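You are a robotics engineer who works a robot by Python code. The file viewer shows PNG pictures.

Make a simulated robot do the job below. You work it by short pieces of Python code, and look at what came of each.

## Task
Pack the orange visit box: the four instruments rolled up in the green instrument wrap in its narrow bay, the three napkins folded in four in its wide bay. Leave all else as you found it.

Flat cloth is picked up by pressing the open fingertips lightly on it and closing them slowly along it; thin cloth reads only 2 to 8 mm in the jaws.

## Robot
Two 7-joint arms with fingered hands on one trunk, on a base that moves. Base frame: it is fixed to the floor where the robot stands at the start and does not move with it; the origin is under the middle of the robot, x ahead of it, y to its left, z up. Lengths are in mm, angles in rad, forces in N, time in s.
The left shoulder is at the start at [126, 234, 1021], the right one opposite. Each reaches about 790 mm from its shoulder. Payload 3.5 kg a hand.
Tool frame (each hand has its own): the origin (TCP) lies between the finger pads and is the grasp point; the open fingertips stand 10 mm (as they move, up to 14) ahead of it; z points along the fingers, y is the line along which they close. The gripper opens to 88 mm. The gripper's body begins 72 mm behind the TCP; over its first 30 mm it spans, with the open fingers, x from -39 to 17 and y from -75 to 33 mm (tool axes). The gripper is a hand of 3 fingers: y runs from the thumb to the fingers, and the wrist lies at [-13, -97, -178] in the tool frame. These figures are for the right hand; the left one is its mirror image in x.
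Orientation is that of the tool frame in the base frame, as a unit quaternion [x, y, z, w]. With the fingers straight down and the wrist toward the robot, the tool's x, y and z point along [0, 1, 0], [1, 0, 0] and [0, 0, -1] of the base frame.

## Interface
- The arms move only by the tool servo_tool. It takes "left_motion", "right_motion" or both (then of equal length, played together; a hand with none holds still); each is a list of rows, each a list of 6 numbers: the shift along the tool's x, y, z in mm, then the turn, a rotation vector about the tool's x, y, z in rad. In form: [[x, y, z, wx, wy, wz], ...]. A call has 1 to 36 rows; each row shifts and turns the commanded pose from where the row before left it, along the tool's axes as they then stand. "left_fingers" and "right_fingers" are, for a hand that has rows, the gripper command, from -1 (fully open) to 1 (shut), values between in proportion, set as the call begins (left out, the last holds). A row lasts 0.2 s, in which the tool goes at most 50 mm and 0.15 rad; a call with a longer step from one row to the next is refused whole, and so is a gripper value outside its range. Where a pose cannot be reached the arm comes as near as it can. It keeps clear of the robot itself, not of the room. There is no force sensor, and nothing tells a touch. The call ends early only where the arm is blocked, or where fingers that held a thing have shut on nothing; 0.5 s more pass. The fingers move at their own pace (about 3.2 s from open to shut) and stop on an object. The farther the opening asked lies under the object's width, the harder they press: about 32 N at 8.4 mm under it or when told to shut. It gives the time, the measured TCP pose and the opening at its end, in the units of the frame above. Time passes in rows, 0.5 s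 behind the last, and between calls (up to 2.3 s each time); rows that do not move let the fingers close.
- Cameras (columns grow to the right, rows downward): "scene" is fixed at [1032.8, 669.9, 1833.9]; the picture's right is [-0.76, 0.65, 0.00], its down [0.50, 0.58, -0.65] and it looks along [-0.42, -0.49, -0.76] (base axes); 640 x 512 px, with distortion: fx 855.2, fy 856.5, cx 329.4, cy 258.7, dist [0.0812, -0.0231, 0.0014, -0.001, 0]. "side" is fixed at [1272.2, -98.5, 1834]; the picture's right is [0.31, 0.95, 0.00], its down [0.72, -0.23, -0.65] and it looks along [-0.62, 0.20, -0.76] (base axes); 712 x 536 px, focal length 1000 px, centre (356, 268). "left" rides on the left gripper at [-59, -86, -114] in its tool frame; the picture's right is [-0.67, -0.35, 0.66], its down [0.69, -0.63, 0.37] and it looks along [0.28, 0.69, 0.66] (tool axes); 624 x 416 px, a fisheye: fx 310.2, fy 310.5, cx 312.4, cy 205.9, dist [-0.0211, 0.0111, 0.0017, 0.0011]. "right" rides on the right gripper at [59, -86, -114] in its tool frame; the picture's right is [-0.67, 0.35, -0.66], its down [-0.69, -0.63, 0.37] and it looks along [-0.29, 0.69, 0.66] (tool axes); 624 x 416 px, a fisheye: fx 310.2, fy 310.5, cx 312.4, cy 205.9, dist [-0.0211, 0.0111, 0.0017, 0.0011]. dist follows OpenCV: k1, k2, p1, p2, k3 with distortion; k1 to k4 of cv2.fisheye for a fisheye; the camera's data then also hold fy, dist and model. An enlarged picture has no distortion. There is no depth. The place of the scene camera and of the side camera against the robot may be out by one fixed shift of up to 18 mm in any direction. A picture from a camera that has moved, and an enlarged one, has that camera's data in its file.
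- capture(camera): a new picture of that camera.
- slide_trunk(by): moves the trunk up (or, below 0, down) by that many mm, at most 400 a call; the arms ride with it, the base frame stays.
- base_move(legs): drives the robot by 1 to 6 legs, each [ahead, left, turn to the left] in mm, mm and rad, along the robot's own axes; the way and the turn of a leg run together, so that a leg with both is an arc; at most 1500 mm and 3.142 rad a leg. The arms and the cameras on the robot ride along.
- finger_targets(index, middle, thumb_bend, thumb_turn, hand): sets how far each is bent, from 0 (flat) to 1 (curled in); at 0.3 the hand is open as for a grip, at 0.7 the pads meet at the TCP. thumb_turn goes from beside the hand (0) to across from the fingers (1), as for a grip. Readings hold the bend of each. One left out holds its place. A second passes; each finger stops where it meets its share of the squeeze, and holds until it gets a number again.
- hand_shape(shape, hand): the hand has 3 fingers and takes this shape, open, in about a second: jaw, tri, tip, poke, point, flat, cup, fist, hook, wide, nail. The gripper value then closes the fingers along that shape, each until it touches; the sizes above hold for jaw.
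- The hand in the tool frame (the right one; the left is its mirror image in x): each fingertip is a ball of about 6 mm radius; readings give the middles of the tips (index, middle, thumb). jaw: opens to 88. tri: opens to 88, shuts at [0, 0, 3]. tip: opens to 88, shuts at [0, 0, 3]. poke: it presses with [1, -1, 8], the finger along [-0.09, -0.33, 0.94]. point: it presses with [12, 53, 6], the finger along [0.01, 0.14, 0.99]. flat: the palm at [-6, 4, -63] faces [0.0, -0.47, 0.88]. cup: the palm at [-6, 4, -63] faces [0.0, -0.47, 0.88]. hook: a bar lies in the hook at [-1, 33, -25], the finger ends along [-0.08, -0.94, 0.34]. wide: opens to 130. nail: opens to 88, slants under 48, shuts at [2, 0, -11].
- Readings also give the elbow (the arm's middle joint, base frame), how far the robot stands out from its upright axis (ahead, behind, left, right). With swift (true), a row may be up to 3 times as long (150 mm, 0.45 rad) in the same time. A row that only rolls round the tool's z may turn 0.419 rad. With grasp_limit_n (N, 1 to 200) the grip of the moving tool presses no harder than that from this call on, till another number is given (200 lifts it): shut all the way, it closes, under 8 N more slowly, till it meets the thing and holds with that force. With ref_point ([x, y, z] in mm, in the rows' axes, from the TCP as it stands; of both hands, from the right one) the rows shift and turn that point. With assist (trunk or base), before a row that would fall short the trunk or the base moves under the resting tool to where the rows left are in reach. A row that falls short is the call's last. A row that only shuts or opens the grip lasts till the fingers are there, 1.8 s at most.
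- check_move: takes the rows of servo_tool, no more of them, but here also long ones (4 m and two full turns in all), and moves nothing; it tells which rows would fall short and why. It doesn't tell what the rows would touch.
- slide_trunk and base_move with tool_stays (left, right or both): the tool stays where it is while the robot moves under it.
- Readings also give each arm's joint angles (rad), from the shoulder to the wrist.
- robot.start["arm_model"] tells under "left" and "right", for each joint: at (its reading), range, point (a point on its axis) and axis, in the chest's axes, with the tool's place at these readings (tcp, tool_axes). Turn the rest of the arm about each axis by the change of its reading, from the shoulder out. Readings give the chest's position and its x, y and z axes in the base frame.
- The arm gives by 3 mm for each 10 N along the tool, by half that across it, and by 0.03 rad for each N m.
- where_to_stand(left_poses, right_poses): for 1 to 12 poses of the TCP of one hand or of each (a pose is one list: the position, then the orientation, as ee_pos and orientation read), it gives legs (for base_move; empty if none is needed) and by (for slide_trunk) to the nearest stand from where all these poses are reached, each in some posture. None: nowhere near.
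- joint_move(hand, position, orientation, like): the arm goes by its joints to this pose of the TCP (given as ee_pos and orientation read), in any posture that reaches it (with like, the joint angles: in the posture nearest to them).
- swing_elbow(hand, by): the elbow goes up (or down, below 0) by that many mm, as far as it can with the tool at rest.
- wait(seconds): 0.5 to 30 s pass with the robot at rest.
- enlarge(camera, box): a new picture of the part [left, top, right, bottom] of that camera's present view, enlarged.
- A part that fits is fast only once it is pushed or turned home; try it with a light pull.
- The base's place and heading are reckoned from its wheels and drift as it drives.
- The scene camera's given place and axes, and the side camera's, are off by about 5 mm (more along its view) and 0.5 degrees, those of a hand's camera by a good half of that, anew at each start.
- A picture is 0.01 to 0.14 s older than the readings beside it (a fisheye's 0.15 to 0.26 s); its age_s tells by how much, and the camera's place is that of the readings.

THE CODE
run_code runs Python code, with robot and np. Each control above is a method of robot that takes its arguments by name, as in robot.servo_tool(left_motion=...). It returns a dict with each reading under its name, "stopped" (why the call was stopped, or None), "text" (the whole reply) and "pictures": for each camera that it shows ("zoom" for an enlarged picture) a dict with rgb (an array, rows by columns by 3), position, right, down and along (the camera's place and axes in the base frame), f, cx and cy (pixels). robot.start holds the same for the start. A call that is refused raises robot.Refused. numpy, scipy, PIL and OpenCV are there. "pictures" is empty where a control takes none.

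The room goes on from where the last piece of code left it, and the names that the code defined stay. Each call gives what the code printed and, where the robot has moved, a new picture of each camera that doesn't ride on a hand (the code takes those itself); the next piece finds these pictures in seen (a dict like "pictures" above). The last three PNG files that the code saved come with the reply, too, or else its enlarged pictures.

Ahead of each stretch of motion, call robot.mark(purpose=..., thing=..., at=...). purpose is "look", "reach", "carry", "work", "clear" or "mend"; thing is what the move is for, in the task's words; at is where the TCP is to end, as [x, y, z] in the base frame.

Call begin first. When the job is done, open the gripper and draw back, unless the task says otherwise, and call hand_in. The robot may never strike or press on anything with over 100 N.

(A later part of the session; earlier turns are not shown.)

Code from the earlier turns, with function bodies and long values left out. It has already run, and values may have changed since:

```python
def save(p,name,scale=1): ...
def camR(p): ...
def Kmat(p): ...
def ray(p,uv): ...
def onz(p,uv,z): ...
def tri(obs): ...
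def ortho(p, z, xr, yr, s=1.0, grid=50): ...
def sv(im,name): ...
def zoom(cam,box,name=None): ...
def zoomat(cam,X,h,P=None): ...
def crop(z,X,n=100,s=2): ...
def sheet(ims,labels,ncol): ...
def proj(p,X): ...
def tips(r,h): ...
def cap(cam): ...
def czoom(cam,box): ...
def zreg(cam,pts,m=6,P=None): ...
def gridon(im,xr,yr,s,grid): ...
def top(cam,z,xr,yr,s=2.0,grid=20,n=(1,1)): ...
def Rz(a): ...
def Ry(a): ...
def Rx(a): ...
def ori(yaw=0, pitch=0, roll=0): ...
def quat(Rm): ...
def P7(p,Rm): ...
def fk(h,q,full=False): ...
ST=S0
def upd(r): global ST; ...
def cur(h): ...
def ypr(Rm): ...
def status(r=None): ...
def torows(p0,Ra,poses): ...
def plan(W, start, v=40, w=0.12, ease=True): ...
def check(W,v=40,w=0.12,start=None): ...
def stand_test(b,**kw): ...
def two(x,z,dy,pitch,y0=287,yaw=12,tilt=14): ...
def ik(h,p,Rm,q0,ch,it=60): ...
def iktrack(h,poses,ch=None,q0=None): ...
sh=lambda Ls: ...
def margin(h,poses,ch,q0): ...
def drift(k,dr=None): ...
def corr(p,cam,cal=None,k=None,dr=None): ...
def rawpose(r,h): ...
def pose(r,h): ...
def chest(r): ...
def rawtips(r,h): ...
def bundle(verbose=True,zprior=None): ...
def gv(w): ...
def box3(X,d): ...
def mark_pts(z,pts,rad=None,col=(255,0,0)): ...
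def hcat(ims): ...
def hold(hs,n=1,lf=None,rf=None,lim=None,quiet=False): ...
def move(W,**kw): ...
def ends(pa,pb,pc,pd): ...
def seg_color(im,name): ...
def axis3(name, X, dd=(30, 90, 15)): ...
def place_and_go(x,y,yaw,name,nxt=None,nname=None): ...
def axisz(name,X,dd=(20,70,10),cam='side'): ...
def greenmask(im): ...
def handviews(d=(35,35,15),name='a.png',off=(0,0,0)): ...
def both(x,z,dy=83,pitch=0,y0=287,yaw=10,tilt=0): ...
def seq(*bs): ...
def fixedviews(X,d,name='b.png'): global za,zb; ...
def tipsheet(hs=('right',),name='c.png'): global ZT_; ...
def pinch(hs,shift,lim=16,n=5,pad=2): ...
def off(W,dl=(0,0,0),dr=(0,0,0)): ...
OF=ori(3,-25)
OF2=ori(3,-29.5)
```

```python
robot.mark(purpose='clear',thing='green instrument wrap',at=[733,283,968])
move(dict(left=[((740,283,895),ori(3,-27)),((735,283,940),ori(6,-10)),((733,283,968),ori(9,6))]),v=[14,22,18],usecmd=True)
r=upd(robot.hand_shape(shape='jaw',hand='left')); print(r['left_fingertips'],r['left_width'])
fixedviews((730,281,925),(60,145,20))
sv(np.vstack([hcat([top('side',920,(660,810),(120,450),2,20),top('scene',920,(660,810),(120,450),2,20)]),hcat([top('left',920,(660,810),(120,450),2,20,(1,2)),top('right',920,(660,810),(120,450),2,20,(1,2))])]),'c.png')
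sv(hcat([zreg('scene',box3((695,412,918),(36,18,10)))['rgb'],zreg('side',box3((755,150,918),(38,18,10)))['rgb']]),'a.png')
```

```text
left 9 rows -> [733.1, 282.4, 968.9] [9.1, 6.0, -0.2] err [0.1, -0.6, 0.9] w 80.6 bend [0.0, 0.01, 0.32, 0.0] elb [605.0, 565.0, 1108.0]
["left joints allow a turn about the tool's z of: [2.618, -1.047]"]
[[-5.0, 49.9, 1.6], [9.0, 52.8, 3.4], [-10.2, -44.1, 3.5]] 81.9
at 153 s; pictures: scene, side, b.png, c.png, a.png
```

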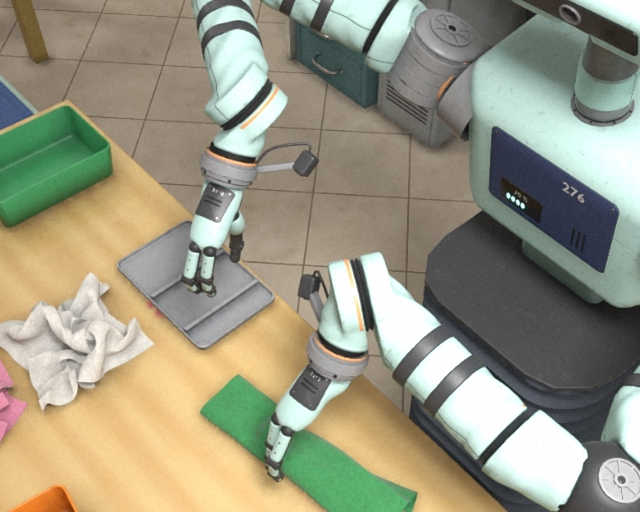

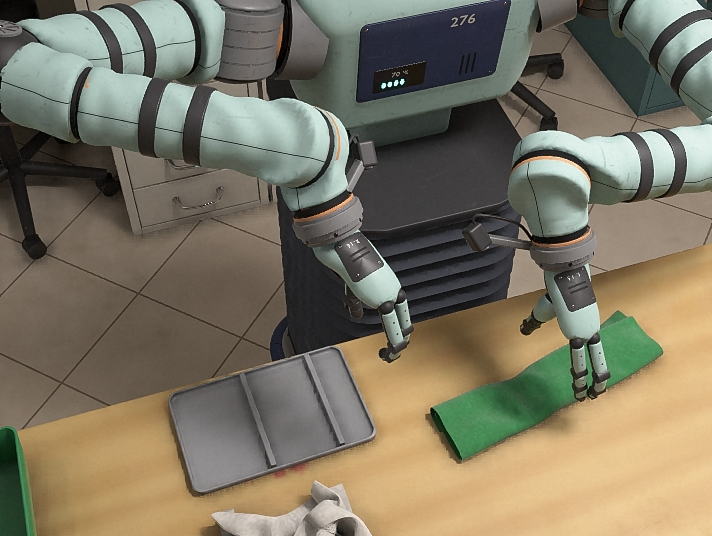

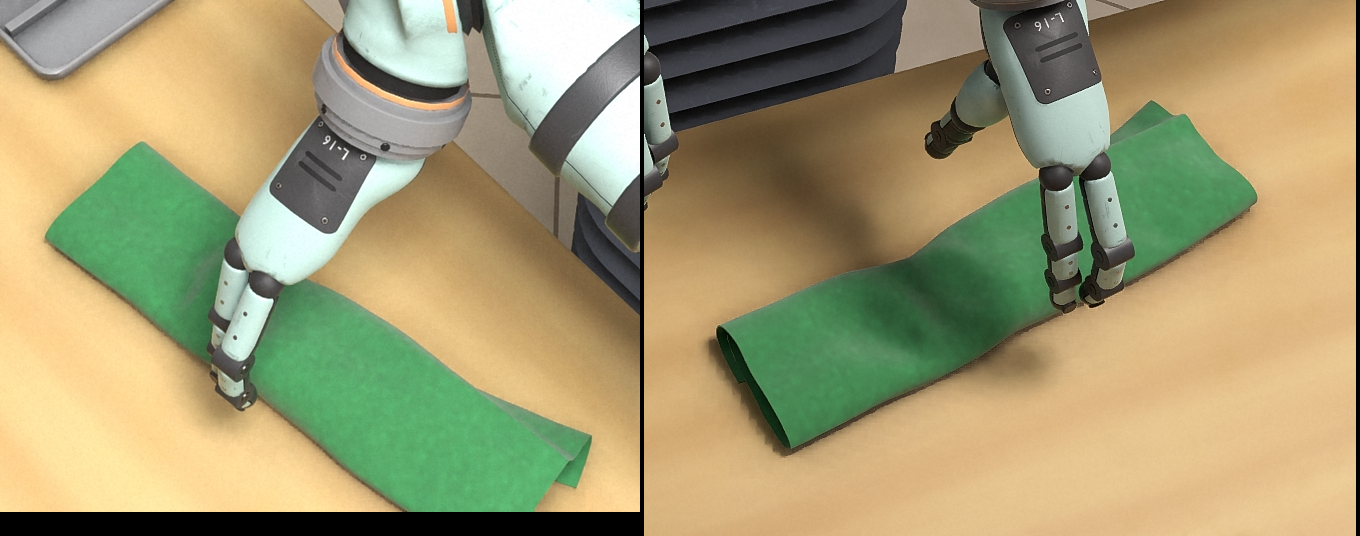

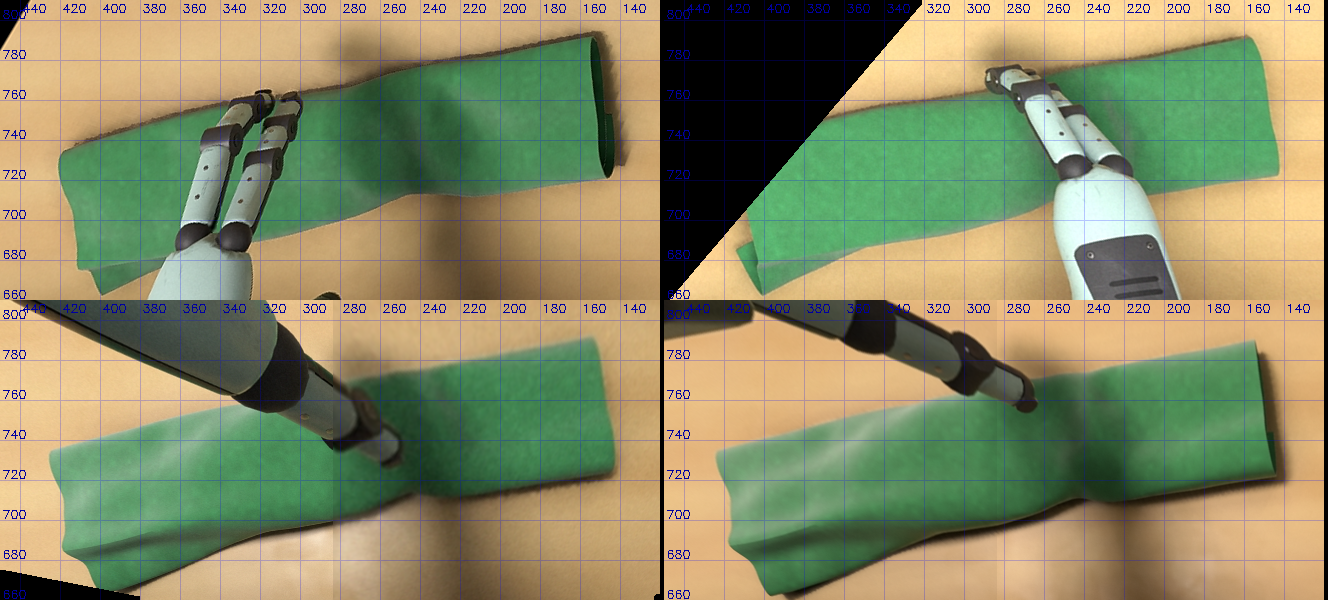

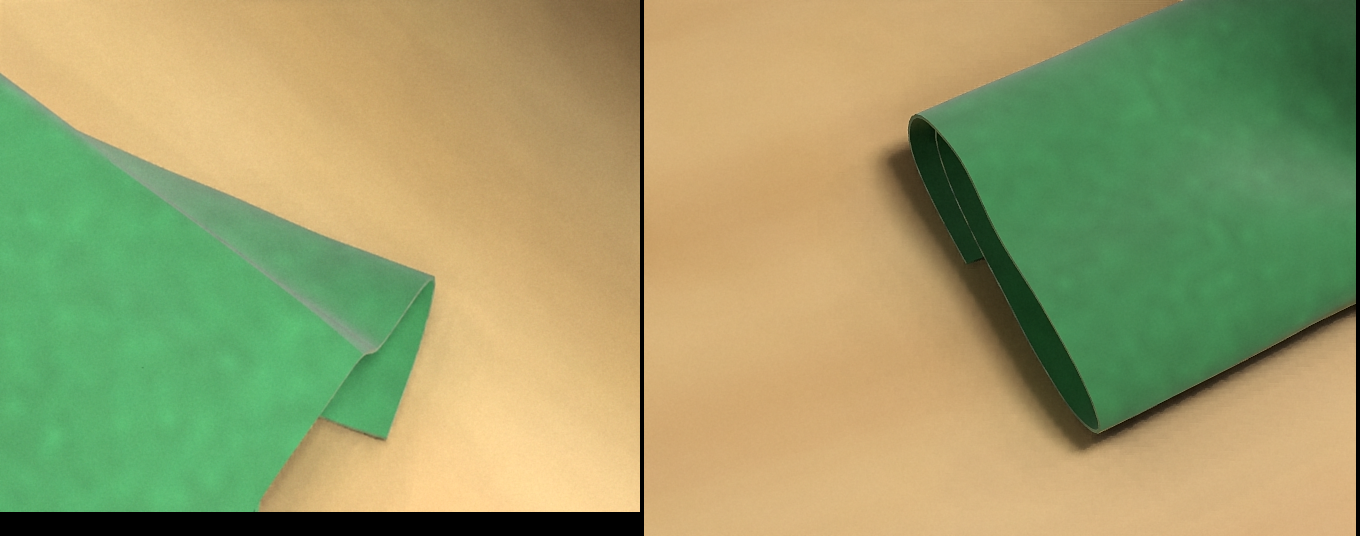

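```python
robot.mark(purpose='reach',thing='green instrument wrap',at=[733,283,919])
OL=ori(11,2)
move(dict(left=[((733,283,945),OL),((733,283,926),OL)]),v=[8,8],lf=gv(72),lim=14)
print(tips(ST,'left').round(1).tolist())
move(dict(left=[((733,283,920),OL)]),v=3)
print(tips(ST,'left').round(1).tolist())
robot.mark(purpose='work',thing='green instrument wrap',at=[733,283,921])
hold(['left'],12,lf=1,lim=14)
print(tips(ST,'left').round(1).tolist())
p,_=cur('left'); sv(mark_pts(zreg('left',box3(p,(45,60,15))),tips(ST,'left')),'a.png'); fixedviews((735,281,925),(55,145,10))
```

```text
left 7 rows -> [733.2, 283.4, 924.9] [10.9, 1.9, 0.2] err [0.2, 0.4, -1.1] w 72.8 bend [0.37, 0.37, 0.37, 0.98] elb [601.0, 564.0, 1081.0]
["left joints allow a turn about the tool's z of: [2.967, -1.047]"]
[[775.1, 286.6, 920.3], [772.4, 300.5, 920.4], [692.2, 275.1, 923.3]]
left 2 rows -> [733.2, 282.6, 921.3] [10.9, 1.6, -0.1] err [0.2, -0.4, 1.3] w 72.4 bend [0.37, 0.37, 0.37, 0.98] elb [600.0, 564.0, 1078.0]
["left joints allow a turn about the tool's z of: [2.967, -1.047]"]
[[775.2, 285.8, 917.0], [772.4, 299.7, 917.1], [692.2, 274.3, 919.4]]
left grip [733.3, 282.5, 921.7] w 33.3 bend [0.6, 0.59, 0.49, 1.0] tips [[-4.0, 15.9, 4.3], [8.6, 18.1, 2.6], [0.2, -33.7, 2.9]] t 161.4 None
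[[749.5, 281.6, 917.0], [749.4, 294.4, 918.6], [700.1, 276.4, 919.8]]
at 163 s; pictures: scene, side, a.png, b.png
```

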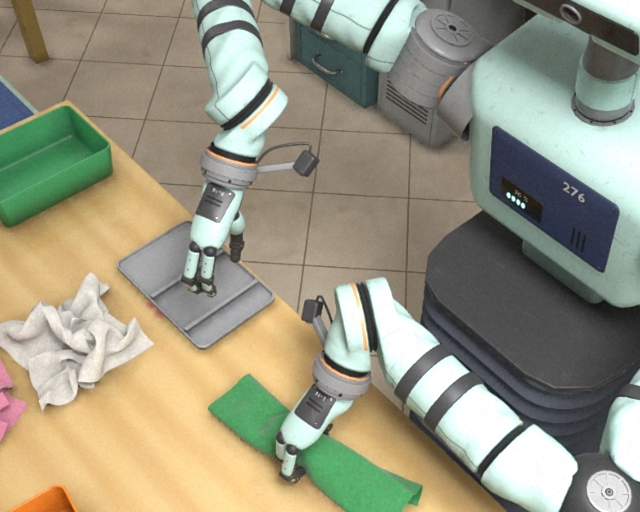

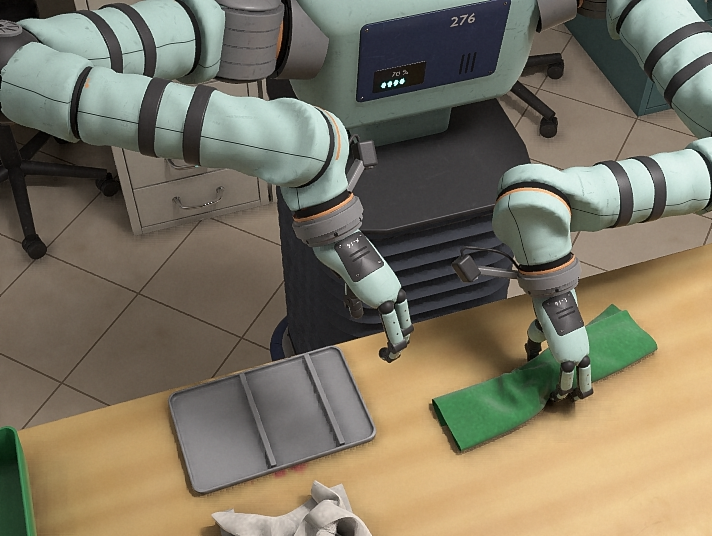

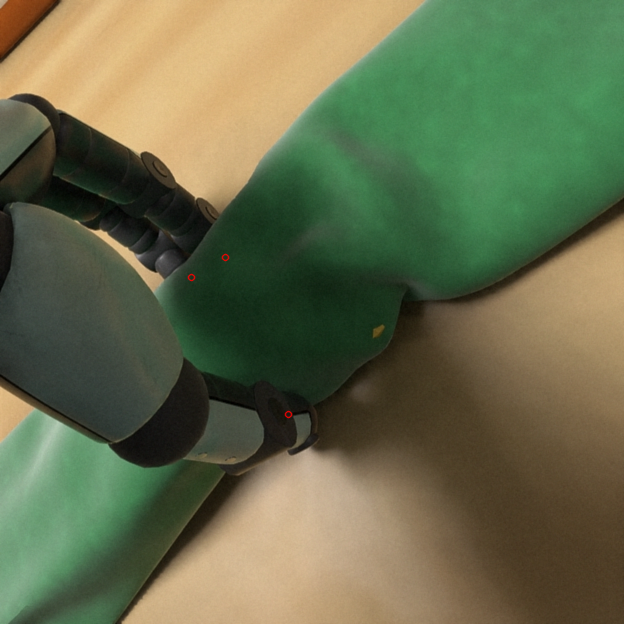

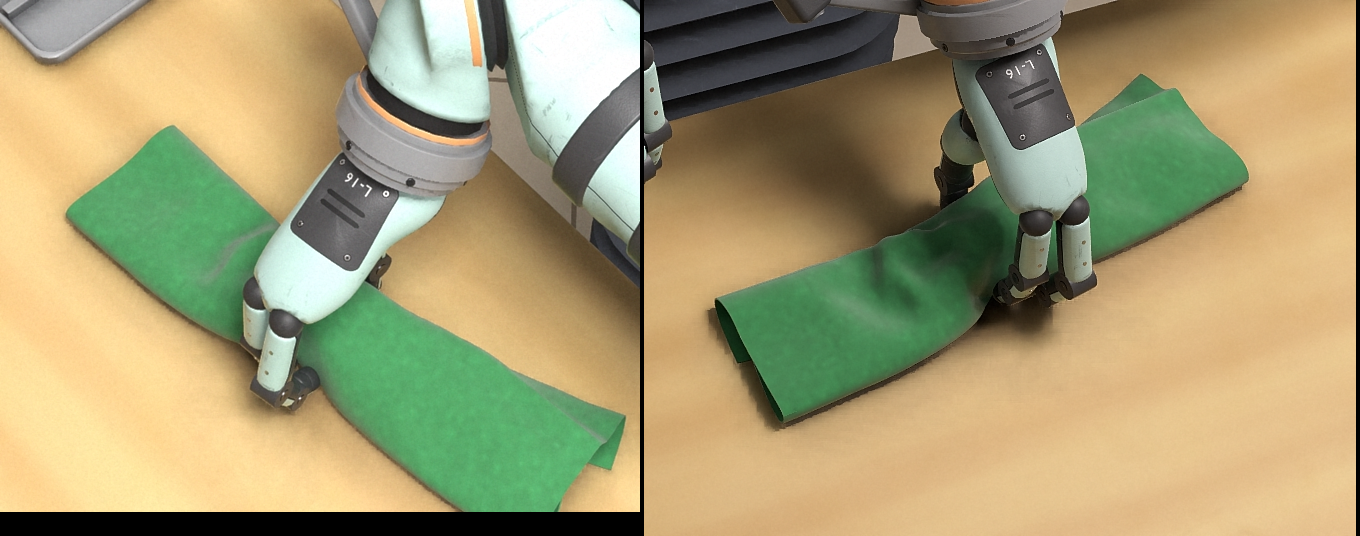

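```python
zl_=zreg('left',box3(p,(45,60,15))); X=onz(zl_,[(378,331)],921)[0]; print(X)
sv(hcat([zreg('left',box3(X,(18,22,10)))['rgb'],zreg('right',box3(X,(25,35,12)))['rgb']]),'a.png')
```

```text
[707.11 247.05 921.  ]
at 166 s; pictures: a.png
```

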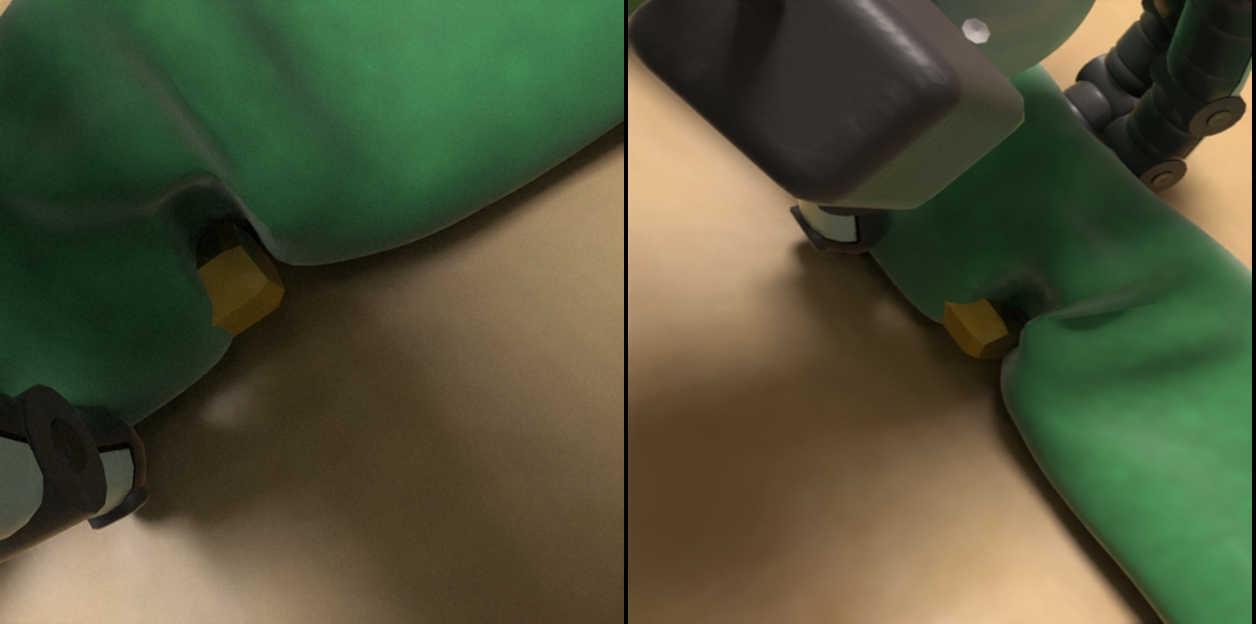

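```python
robot.mark(purpose='mend',thing='yellow instrument',at=[733,283,945])
hold(['left'],1,lf=gv(66))
move(dict(left=[((733,283,948),ori(11,2))]),v=10,usecmd=True)
sv(hcat([zreg('left',box3(X,(22,30,10)))['rgb'],zreg('right',box3(X,(25,35,12)))['rgb']]),'a.png'); fixedviews((730,281,925),(55,145,10))
sv(zreg('left',box3((725,283,920),(45,140,10)))['rgb'],'c.png')
```

```text
left grip [733.1, 282.2, 920.8] w 65.6 bend [0.39, 0.41, 0.4, 0.99] tips [[-4.4, 40.1, 3.0], [7.9, 38.0, 2.9], [1.4, -40.3, 2.0]] t 167.0 None
left 4 rows -> [732.9, 283.1, 948.6] [10.9, 1.7, -0.1] err [-0.1, 0.1, 0.6] w 66.0 bend [0.4, 0.4, 0.4, 0.99] elb [603.0, 564.0, 1094.0]
["left joints allow a turn about the tool's z of: [2.967, -1.047]"]
at 168 s; pictures: scene, side, a.png, b.png, c.png
```

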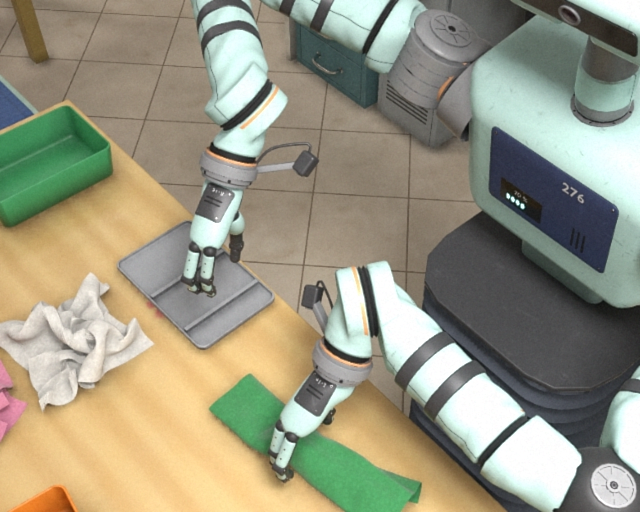

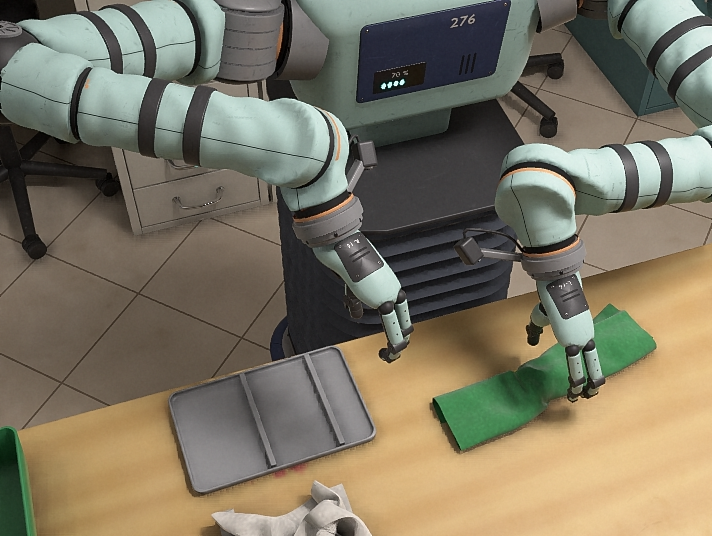

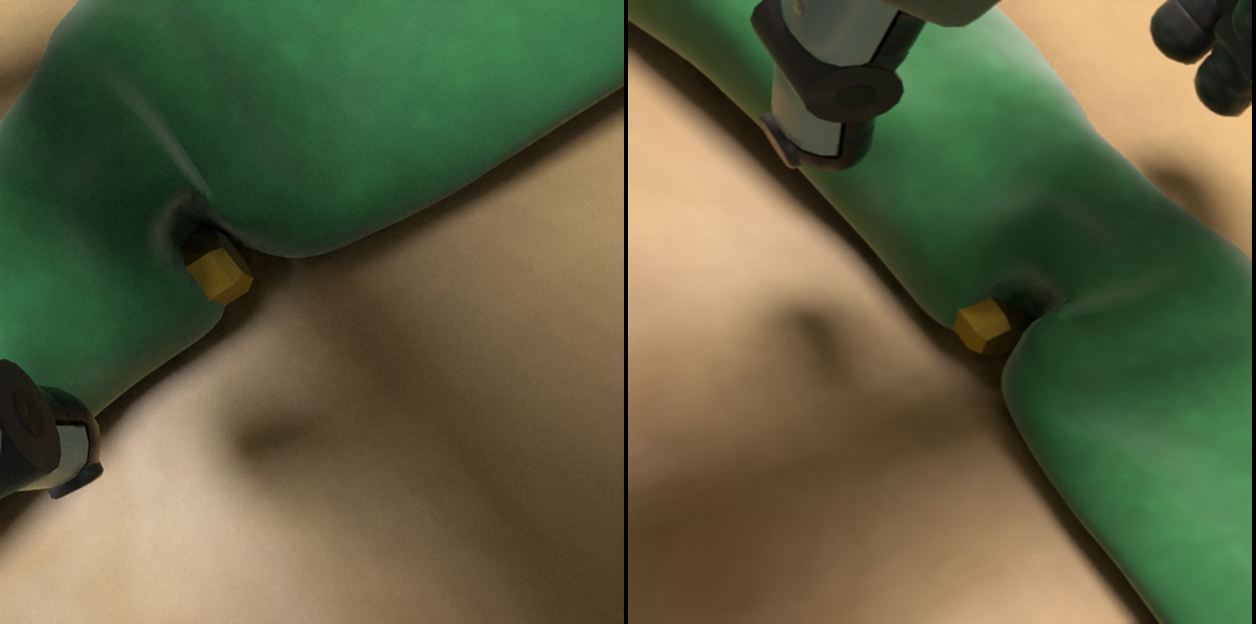

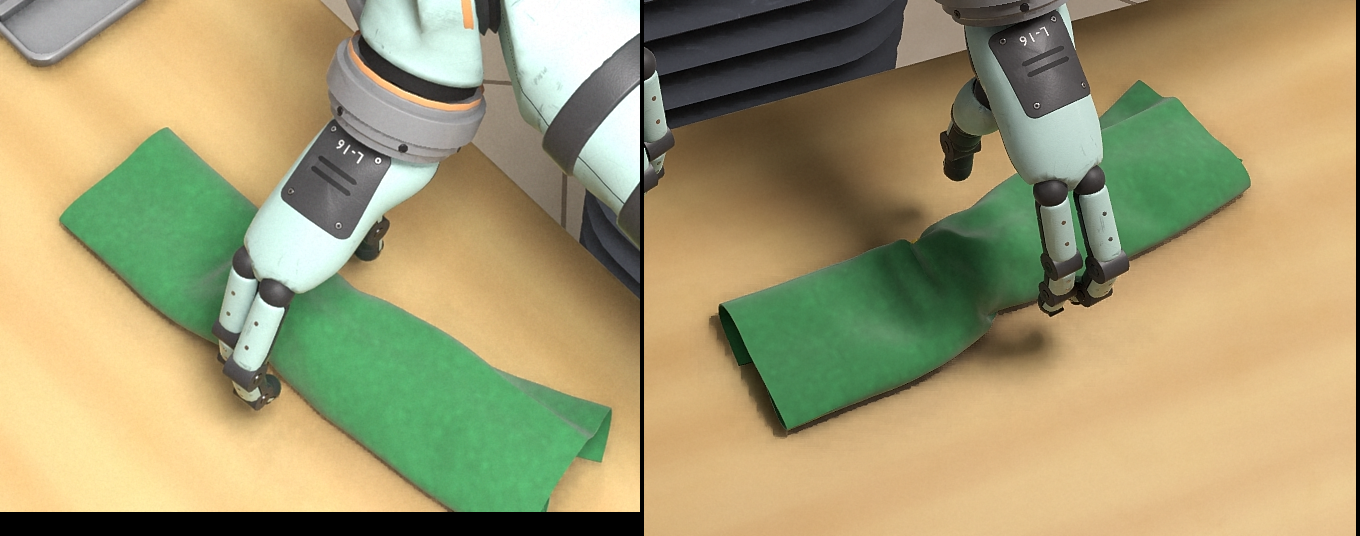

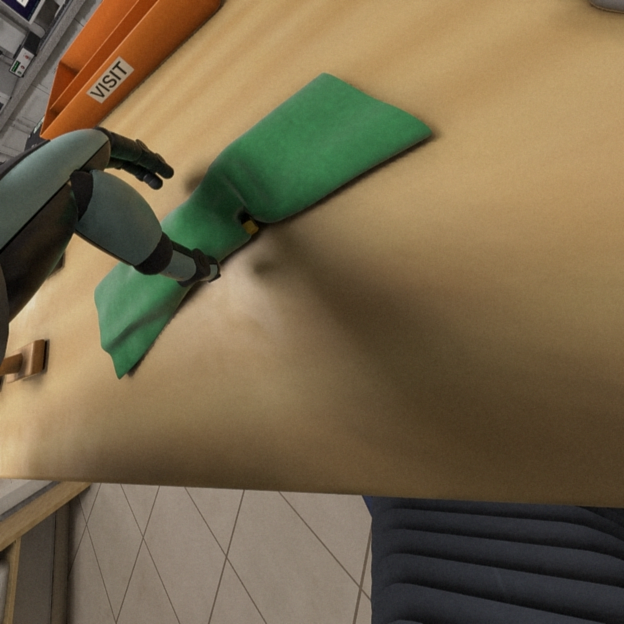

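```python
zl_=zreg('left',box3(X,(10,12,8))); zr_=zreg('right',box3(X,(12,14,8)))
def bright(im,g=0.55): return (255*(np.asarray(im)/255.)**g).astype(np.uint8)
sv(hcat([bright(zl_['rgb']),bright(zr_['rgb'])]),'a.png')
sv(hcat([bright(top('left',917,(680,760),(190,290),6,10)),bright(top('right',917,(680,760),(190,290),6,10))]),'b.png')
sv(bright(top('side',917,(680,790),(190,290),6,10)),'c.png')
```

```text
at 168 s; pictures: a.png, b.png, c.png
```

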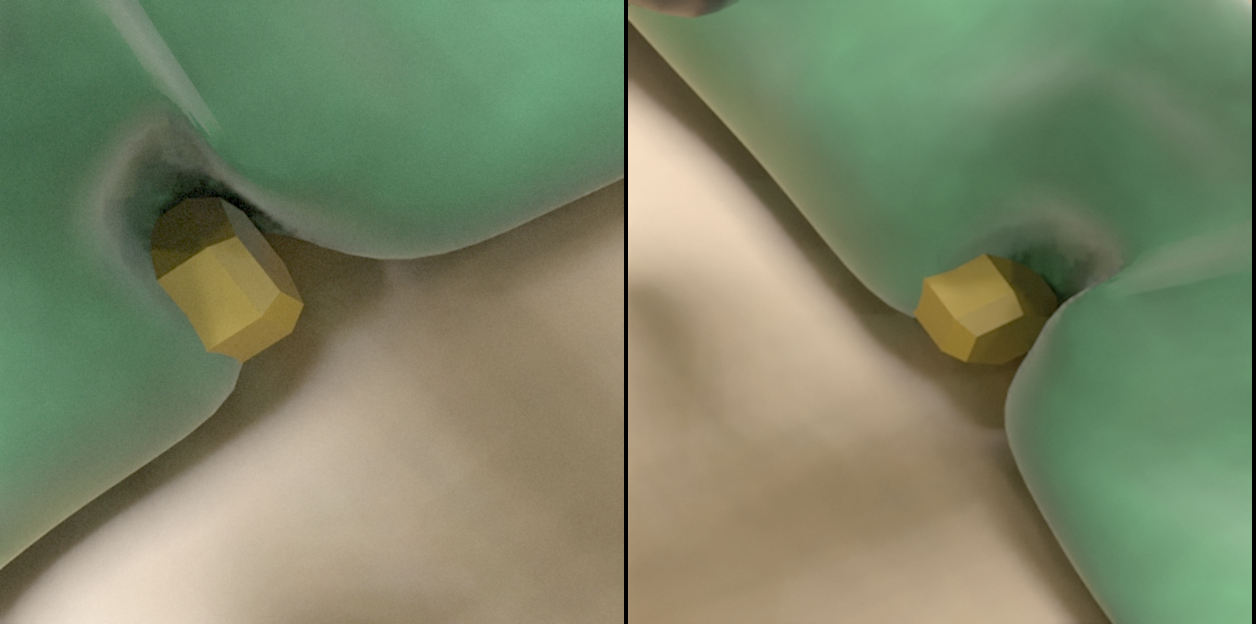

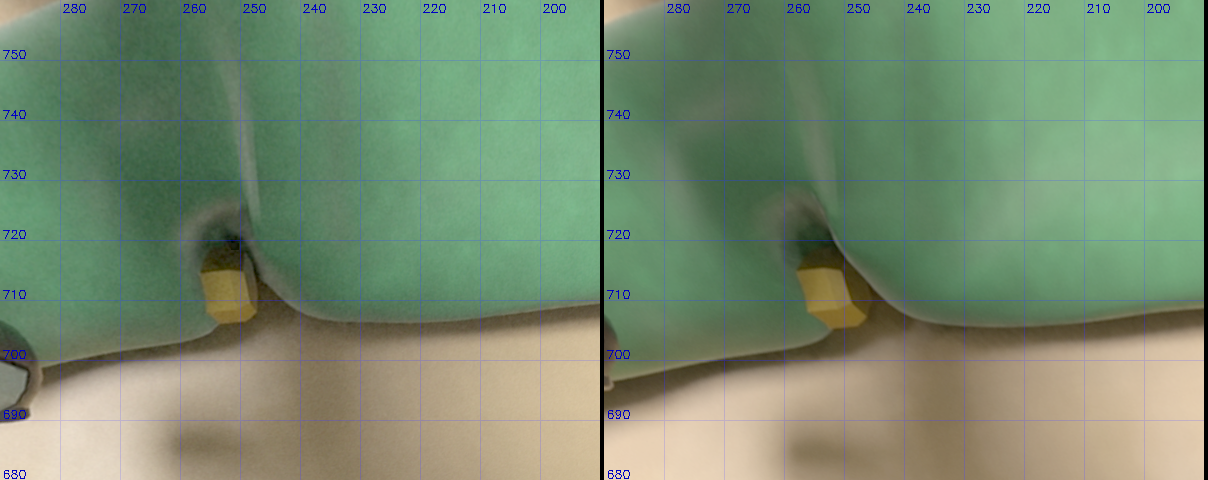

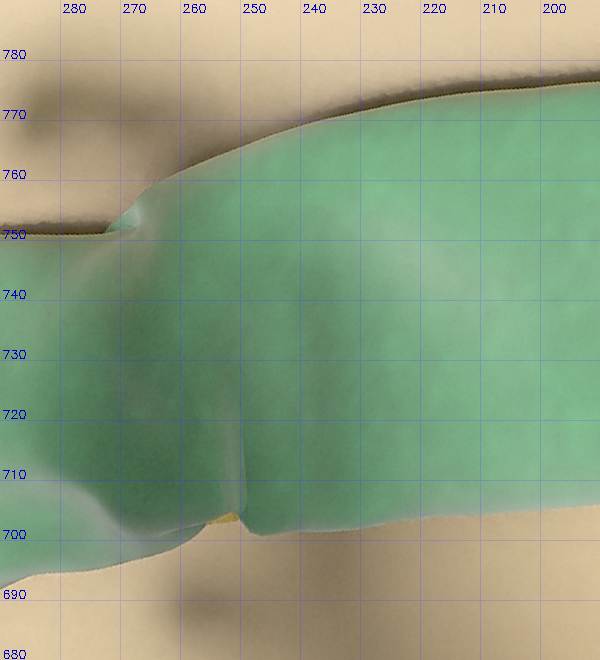

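```python
OL=ori(11,-6); tt=np.array(ST['left_fingertips'])[2]
def thumb_at(X,O=OL): return (np.array(X,float)-O@tt,O)
robot.mark(purpose='mend',thing='yellow instrument',at=list(thumb_at((705,254,919.3))[0]))
move(dict(left=[thumb_at((693,245,940)),thumb_at((695,236,921)),thumb_at((707.5,238,919.3))]),v=[14,10,5])
print(tips(ST,'left').round(1).tolist())
sv(hcat([bright(zreg('left',box3(X,(20,25,10)))['rgb'],.7),bright(zreg('right',box3(X,(22,28,10)))['rgb'],.7)]),'a.png')
```

```text
left 8 rows -> [747.0, 243.4, 925.8] [11.1, -5.7, -0.1] err [0.1, -0.9, 0.3] w 66.0 bend [0.4, 0.4, 0.4, 0.99] elb [605.0, 523.0, 1081.0]
["left joints allow a turn about the tool's z of: [3.316, -0.349]"]
[[786.3, 246.2, 926.1], [783.2, 259.8, 927.6], [707.6, 237.1, 919.8]]
at 170 s; pictures: scene, side, a.png
```

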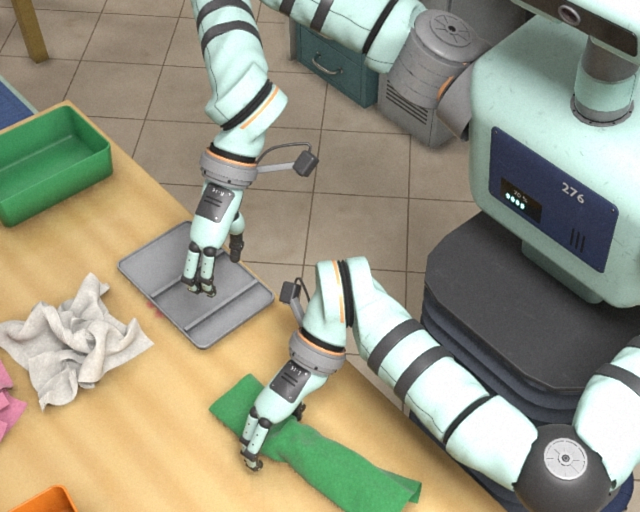

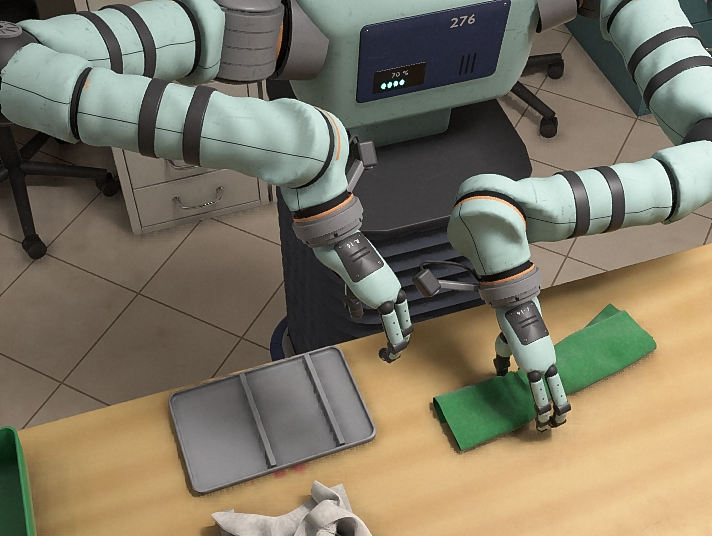

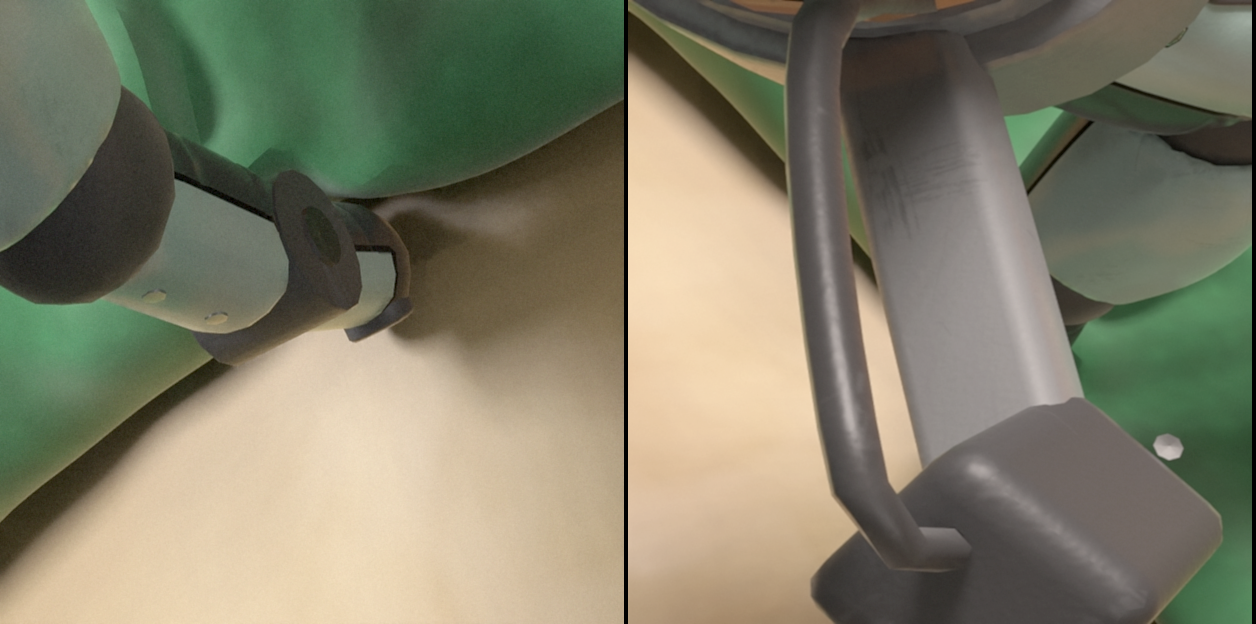

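```python
before=top('side',918,(650,800),(130,440),2.2,20)
move(dict(left=[thumb_at((706.5,254,919.3))]),v=3)
after=top('side',918,(650,800),(130,440),2.2,20)
move(dict(left=[thumb_at((694,252,921)),thumb_at((688,280,940))]),v=[6,12])
sv(hcat([before,after]),'b.png')
sv(hcat([bright(zreg('left',box3(X+[0,8,0],(20,28,10)))['rgb'],.7),bright(zreg('right',box3(X+[0,8,0],(22,30,10)))['rgb'],.7)]),'a.png')
```

```text
left 7 rows -> [745.7, 261.0, 924.9] [11.2, -6.1, 0.2] err [-0.2, 0.7, -0.6] w 66.0 bend [0.4, 0.4, 0.4, 0.99] elb [604.0, 540.0, 1081.0]
["left joints allow a turn about the tool's z of: [3.491, -0.349]"]
left 6 rows -> [727.3, 286.3, 946.7] [11.1, -6.2, 0.1] err [-0.1, 0.1, 0.5] w 66.0 bend [0.4, 0.4, 0.4, 0.99] elb [604.0, 565.0, 1099.0]
["left joints allow a turn about the tool's z of: [3.142, -0.349]"]
at 174 s; pictures: scene, side, b.png, a.png
```

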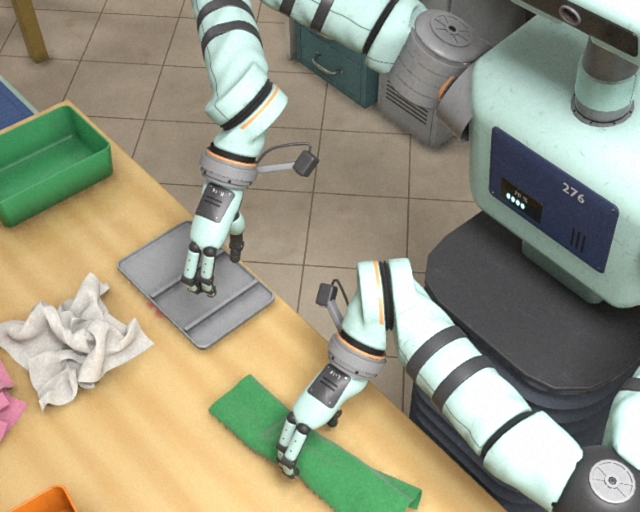

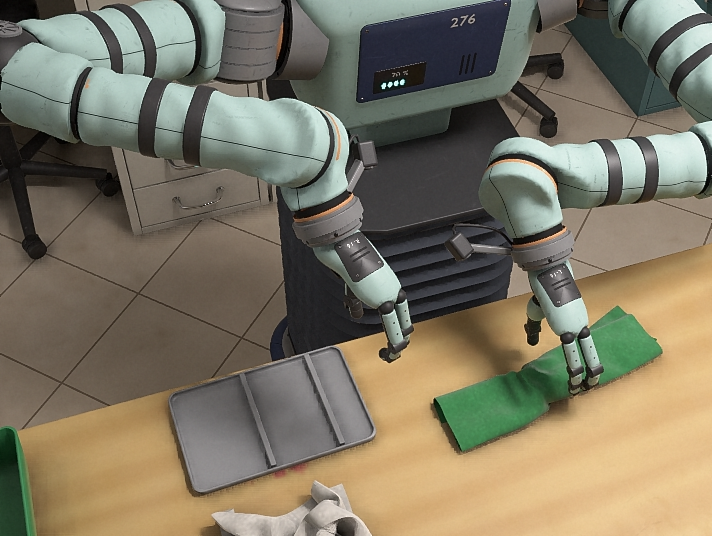

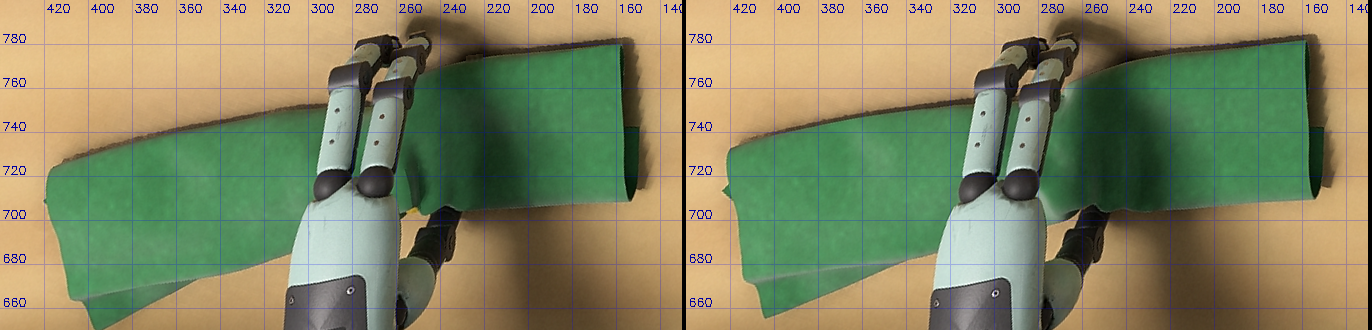

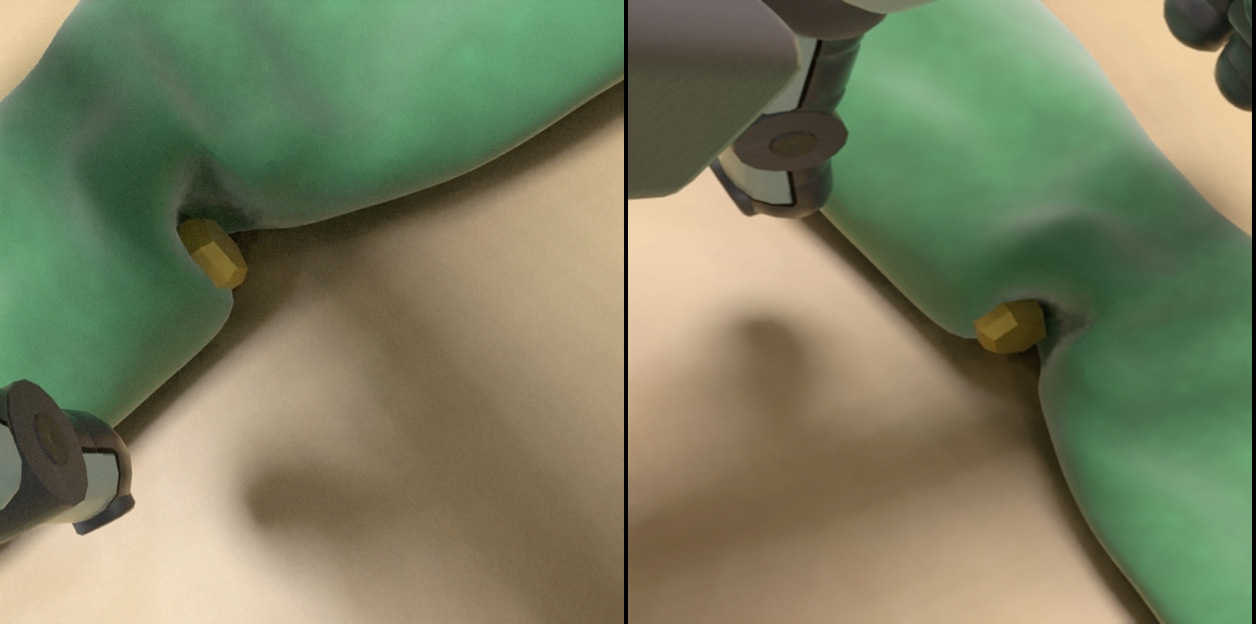

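```python
sv(hcat([bright(top('left',917,(680,760),(190,290),6,10)),bright(top('right',917,(680,760),(190,290),6,10))]),'b.png')
sv(hcat([bright(zreg('left',box3((710,256,917),(9,10,7)))['rgb']),bright(zreg('right',box3((710,256,917),(10,12,7)))['rgb'])]),'a.png')
```

```text
at 174 s; pictures: b.png, a.png
```

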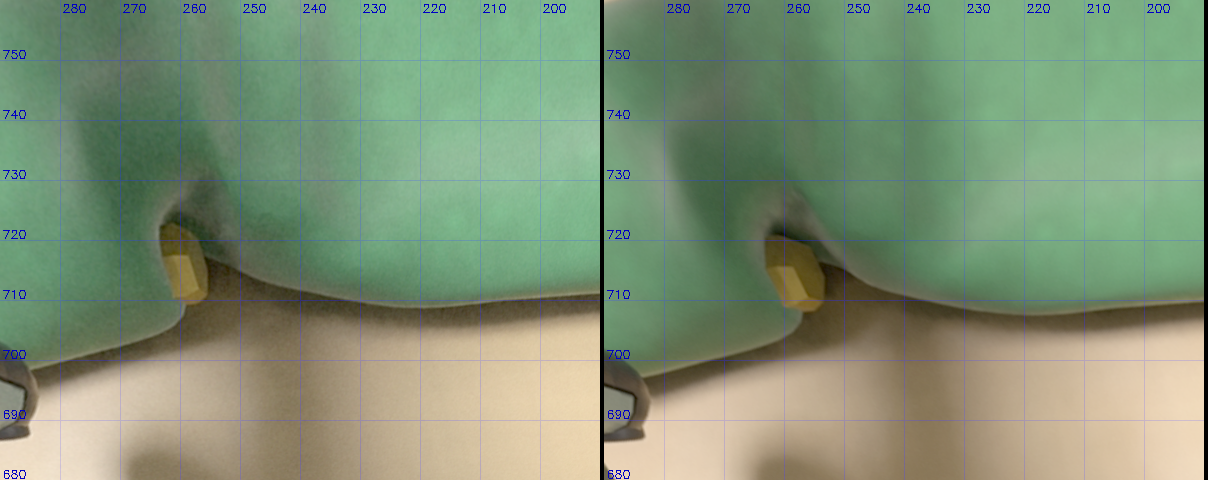

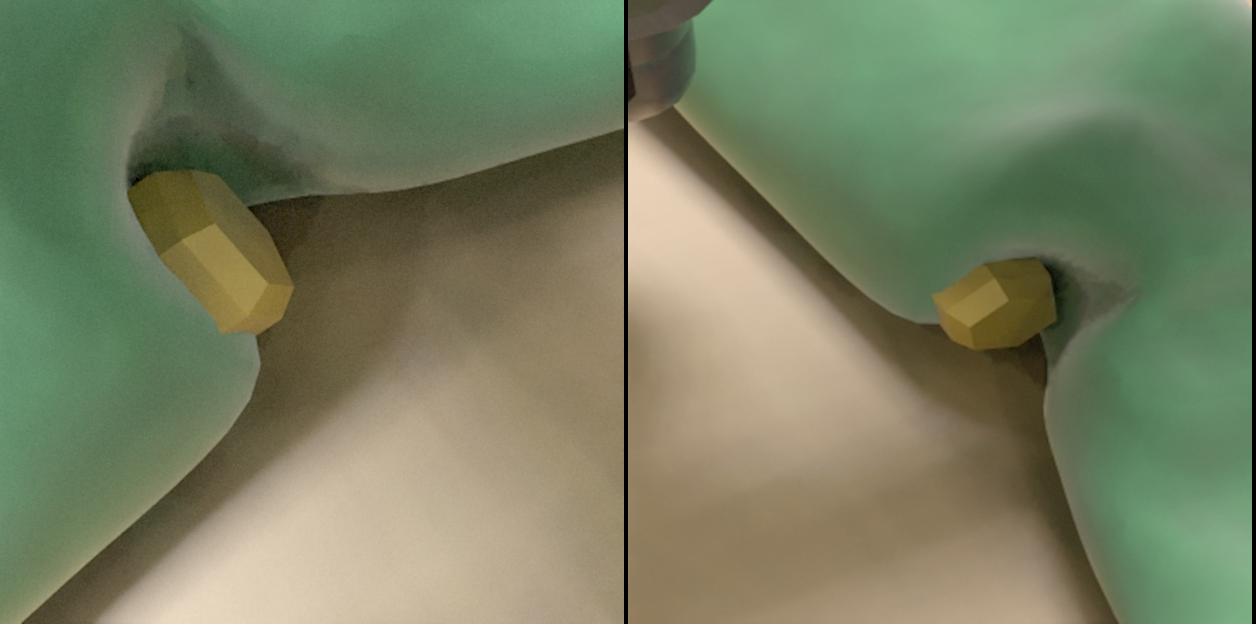

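```python
move(dict(left=[thumb_at((700,248,930)),thumb_at((704,244,920)),thumb_at((715.5,246,919))]),v=[14,8,5])
before=top('side',918,(650,800),(130,440),2.2,20)
move(dict(left=[thumb_at((711,263,919))]),v=3)
print(tips(ST,'left').round(1).tolist())
after=top('side',918,(650,800),(130,440),2.2,20)
move(dict(left=[thumb_at((703,256,921)),thumb_at((688,288,940))]),v=[6,12])
sv(hcat([before,after]),'b.png')
sv(hcat([bright(zreg('left',box3(X+[4,14,0],(20,28,10)))['rgb'],.7),bright(zreg('right',box3(X+[4,14,0],(22,30,10)))['rgb'],.7)]),'a.png')
```

```text
left 8 rows -> [754.7, 251.5, 924.9] [11.1, -5.8, -0.3] err [-0.2, -0.8, -0.3] w 66.0 bend [0.4, 0.4, 0.4, 0.99] elb [604.0, 530.1, 1077.0]
["left joints allow a turn about the tool's z of: [3.316, -0.349]"]
left 8 rows -> [750.3, 269.4, 925.2] [11.1, -6.1, 0.1] err [-0.1, 0.1, -0.0] w 65.3 bend [0.4, 0.4, 0.4, 0.99] elb [603.0, 547.0, 1077.0]
["left joints allow a turn about the tool's z of: [3.491, -0.349]"]
[[789.5, 272.3, 925.8], [786.5, 285.8, 927.4], [712.2, 262.1, 917.1]]
left 7 rows -> [728.0, 294.5, 946.1] [11.0, -6.2, 0.1] err [0.6, 0.3, -0.1] w 65.3 bend [0.4, 0.4, 0.4, 0.99] elb [602.0, 573.0, 1094.0]
["left joints allow a turn about the tool's z of: [3.142, -0.349]"]
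at 180 s; pictures: scene, side, b.png, a.png
```

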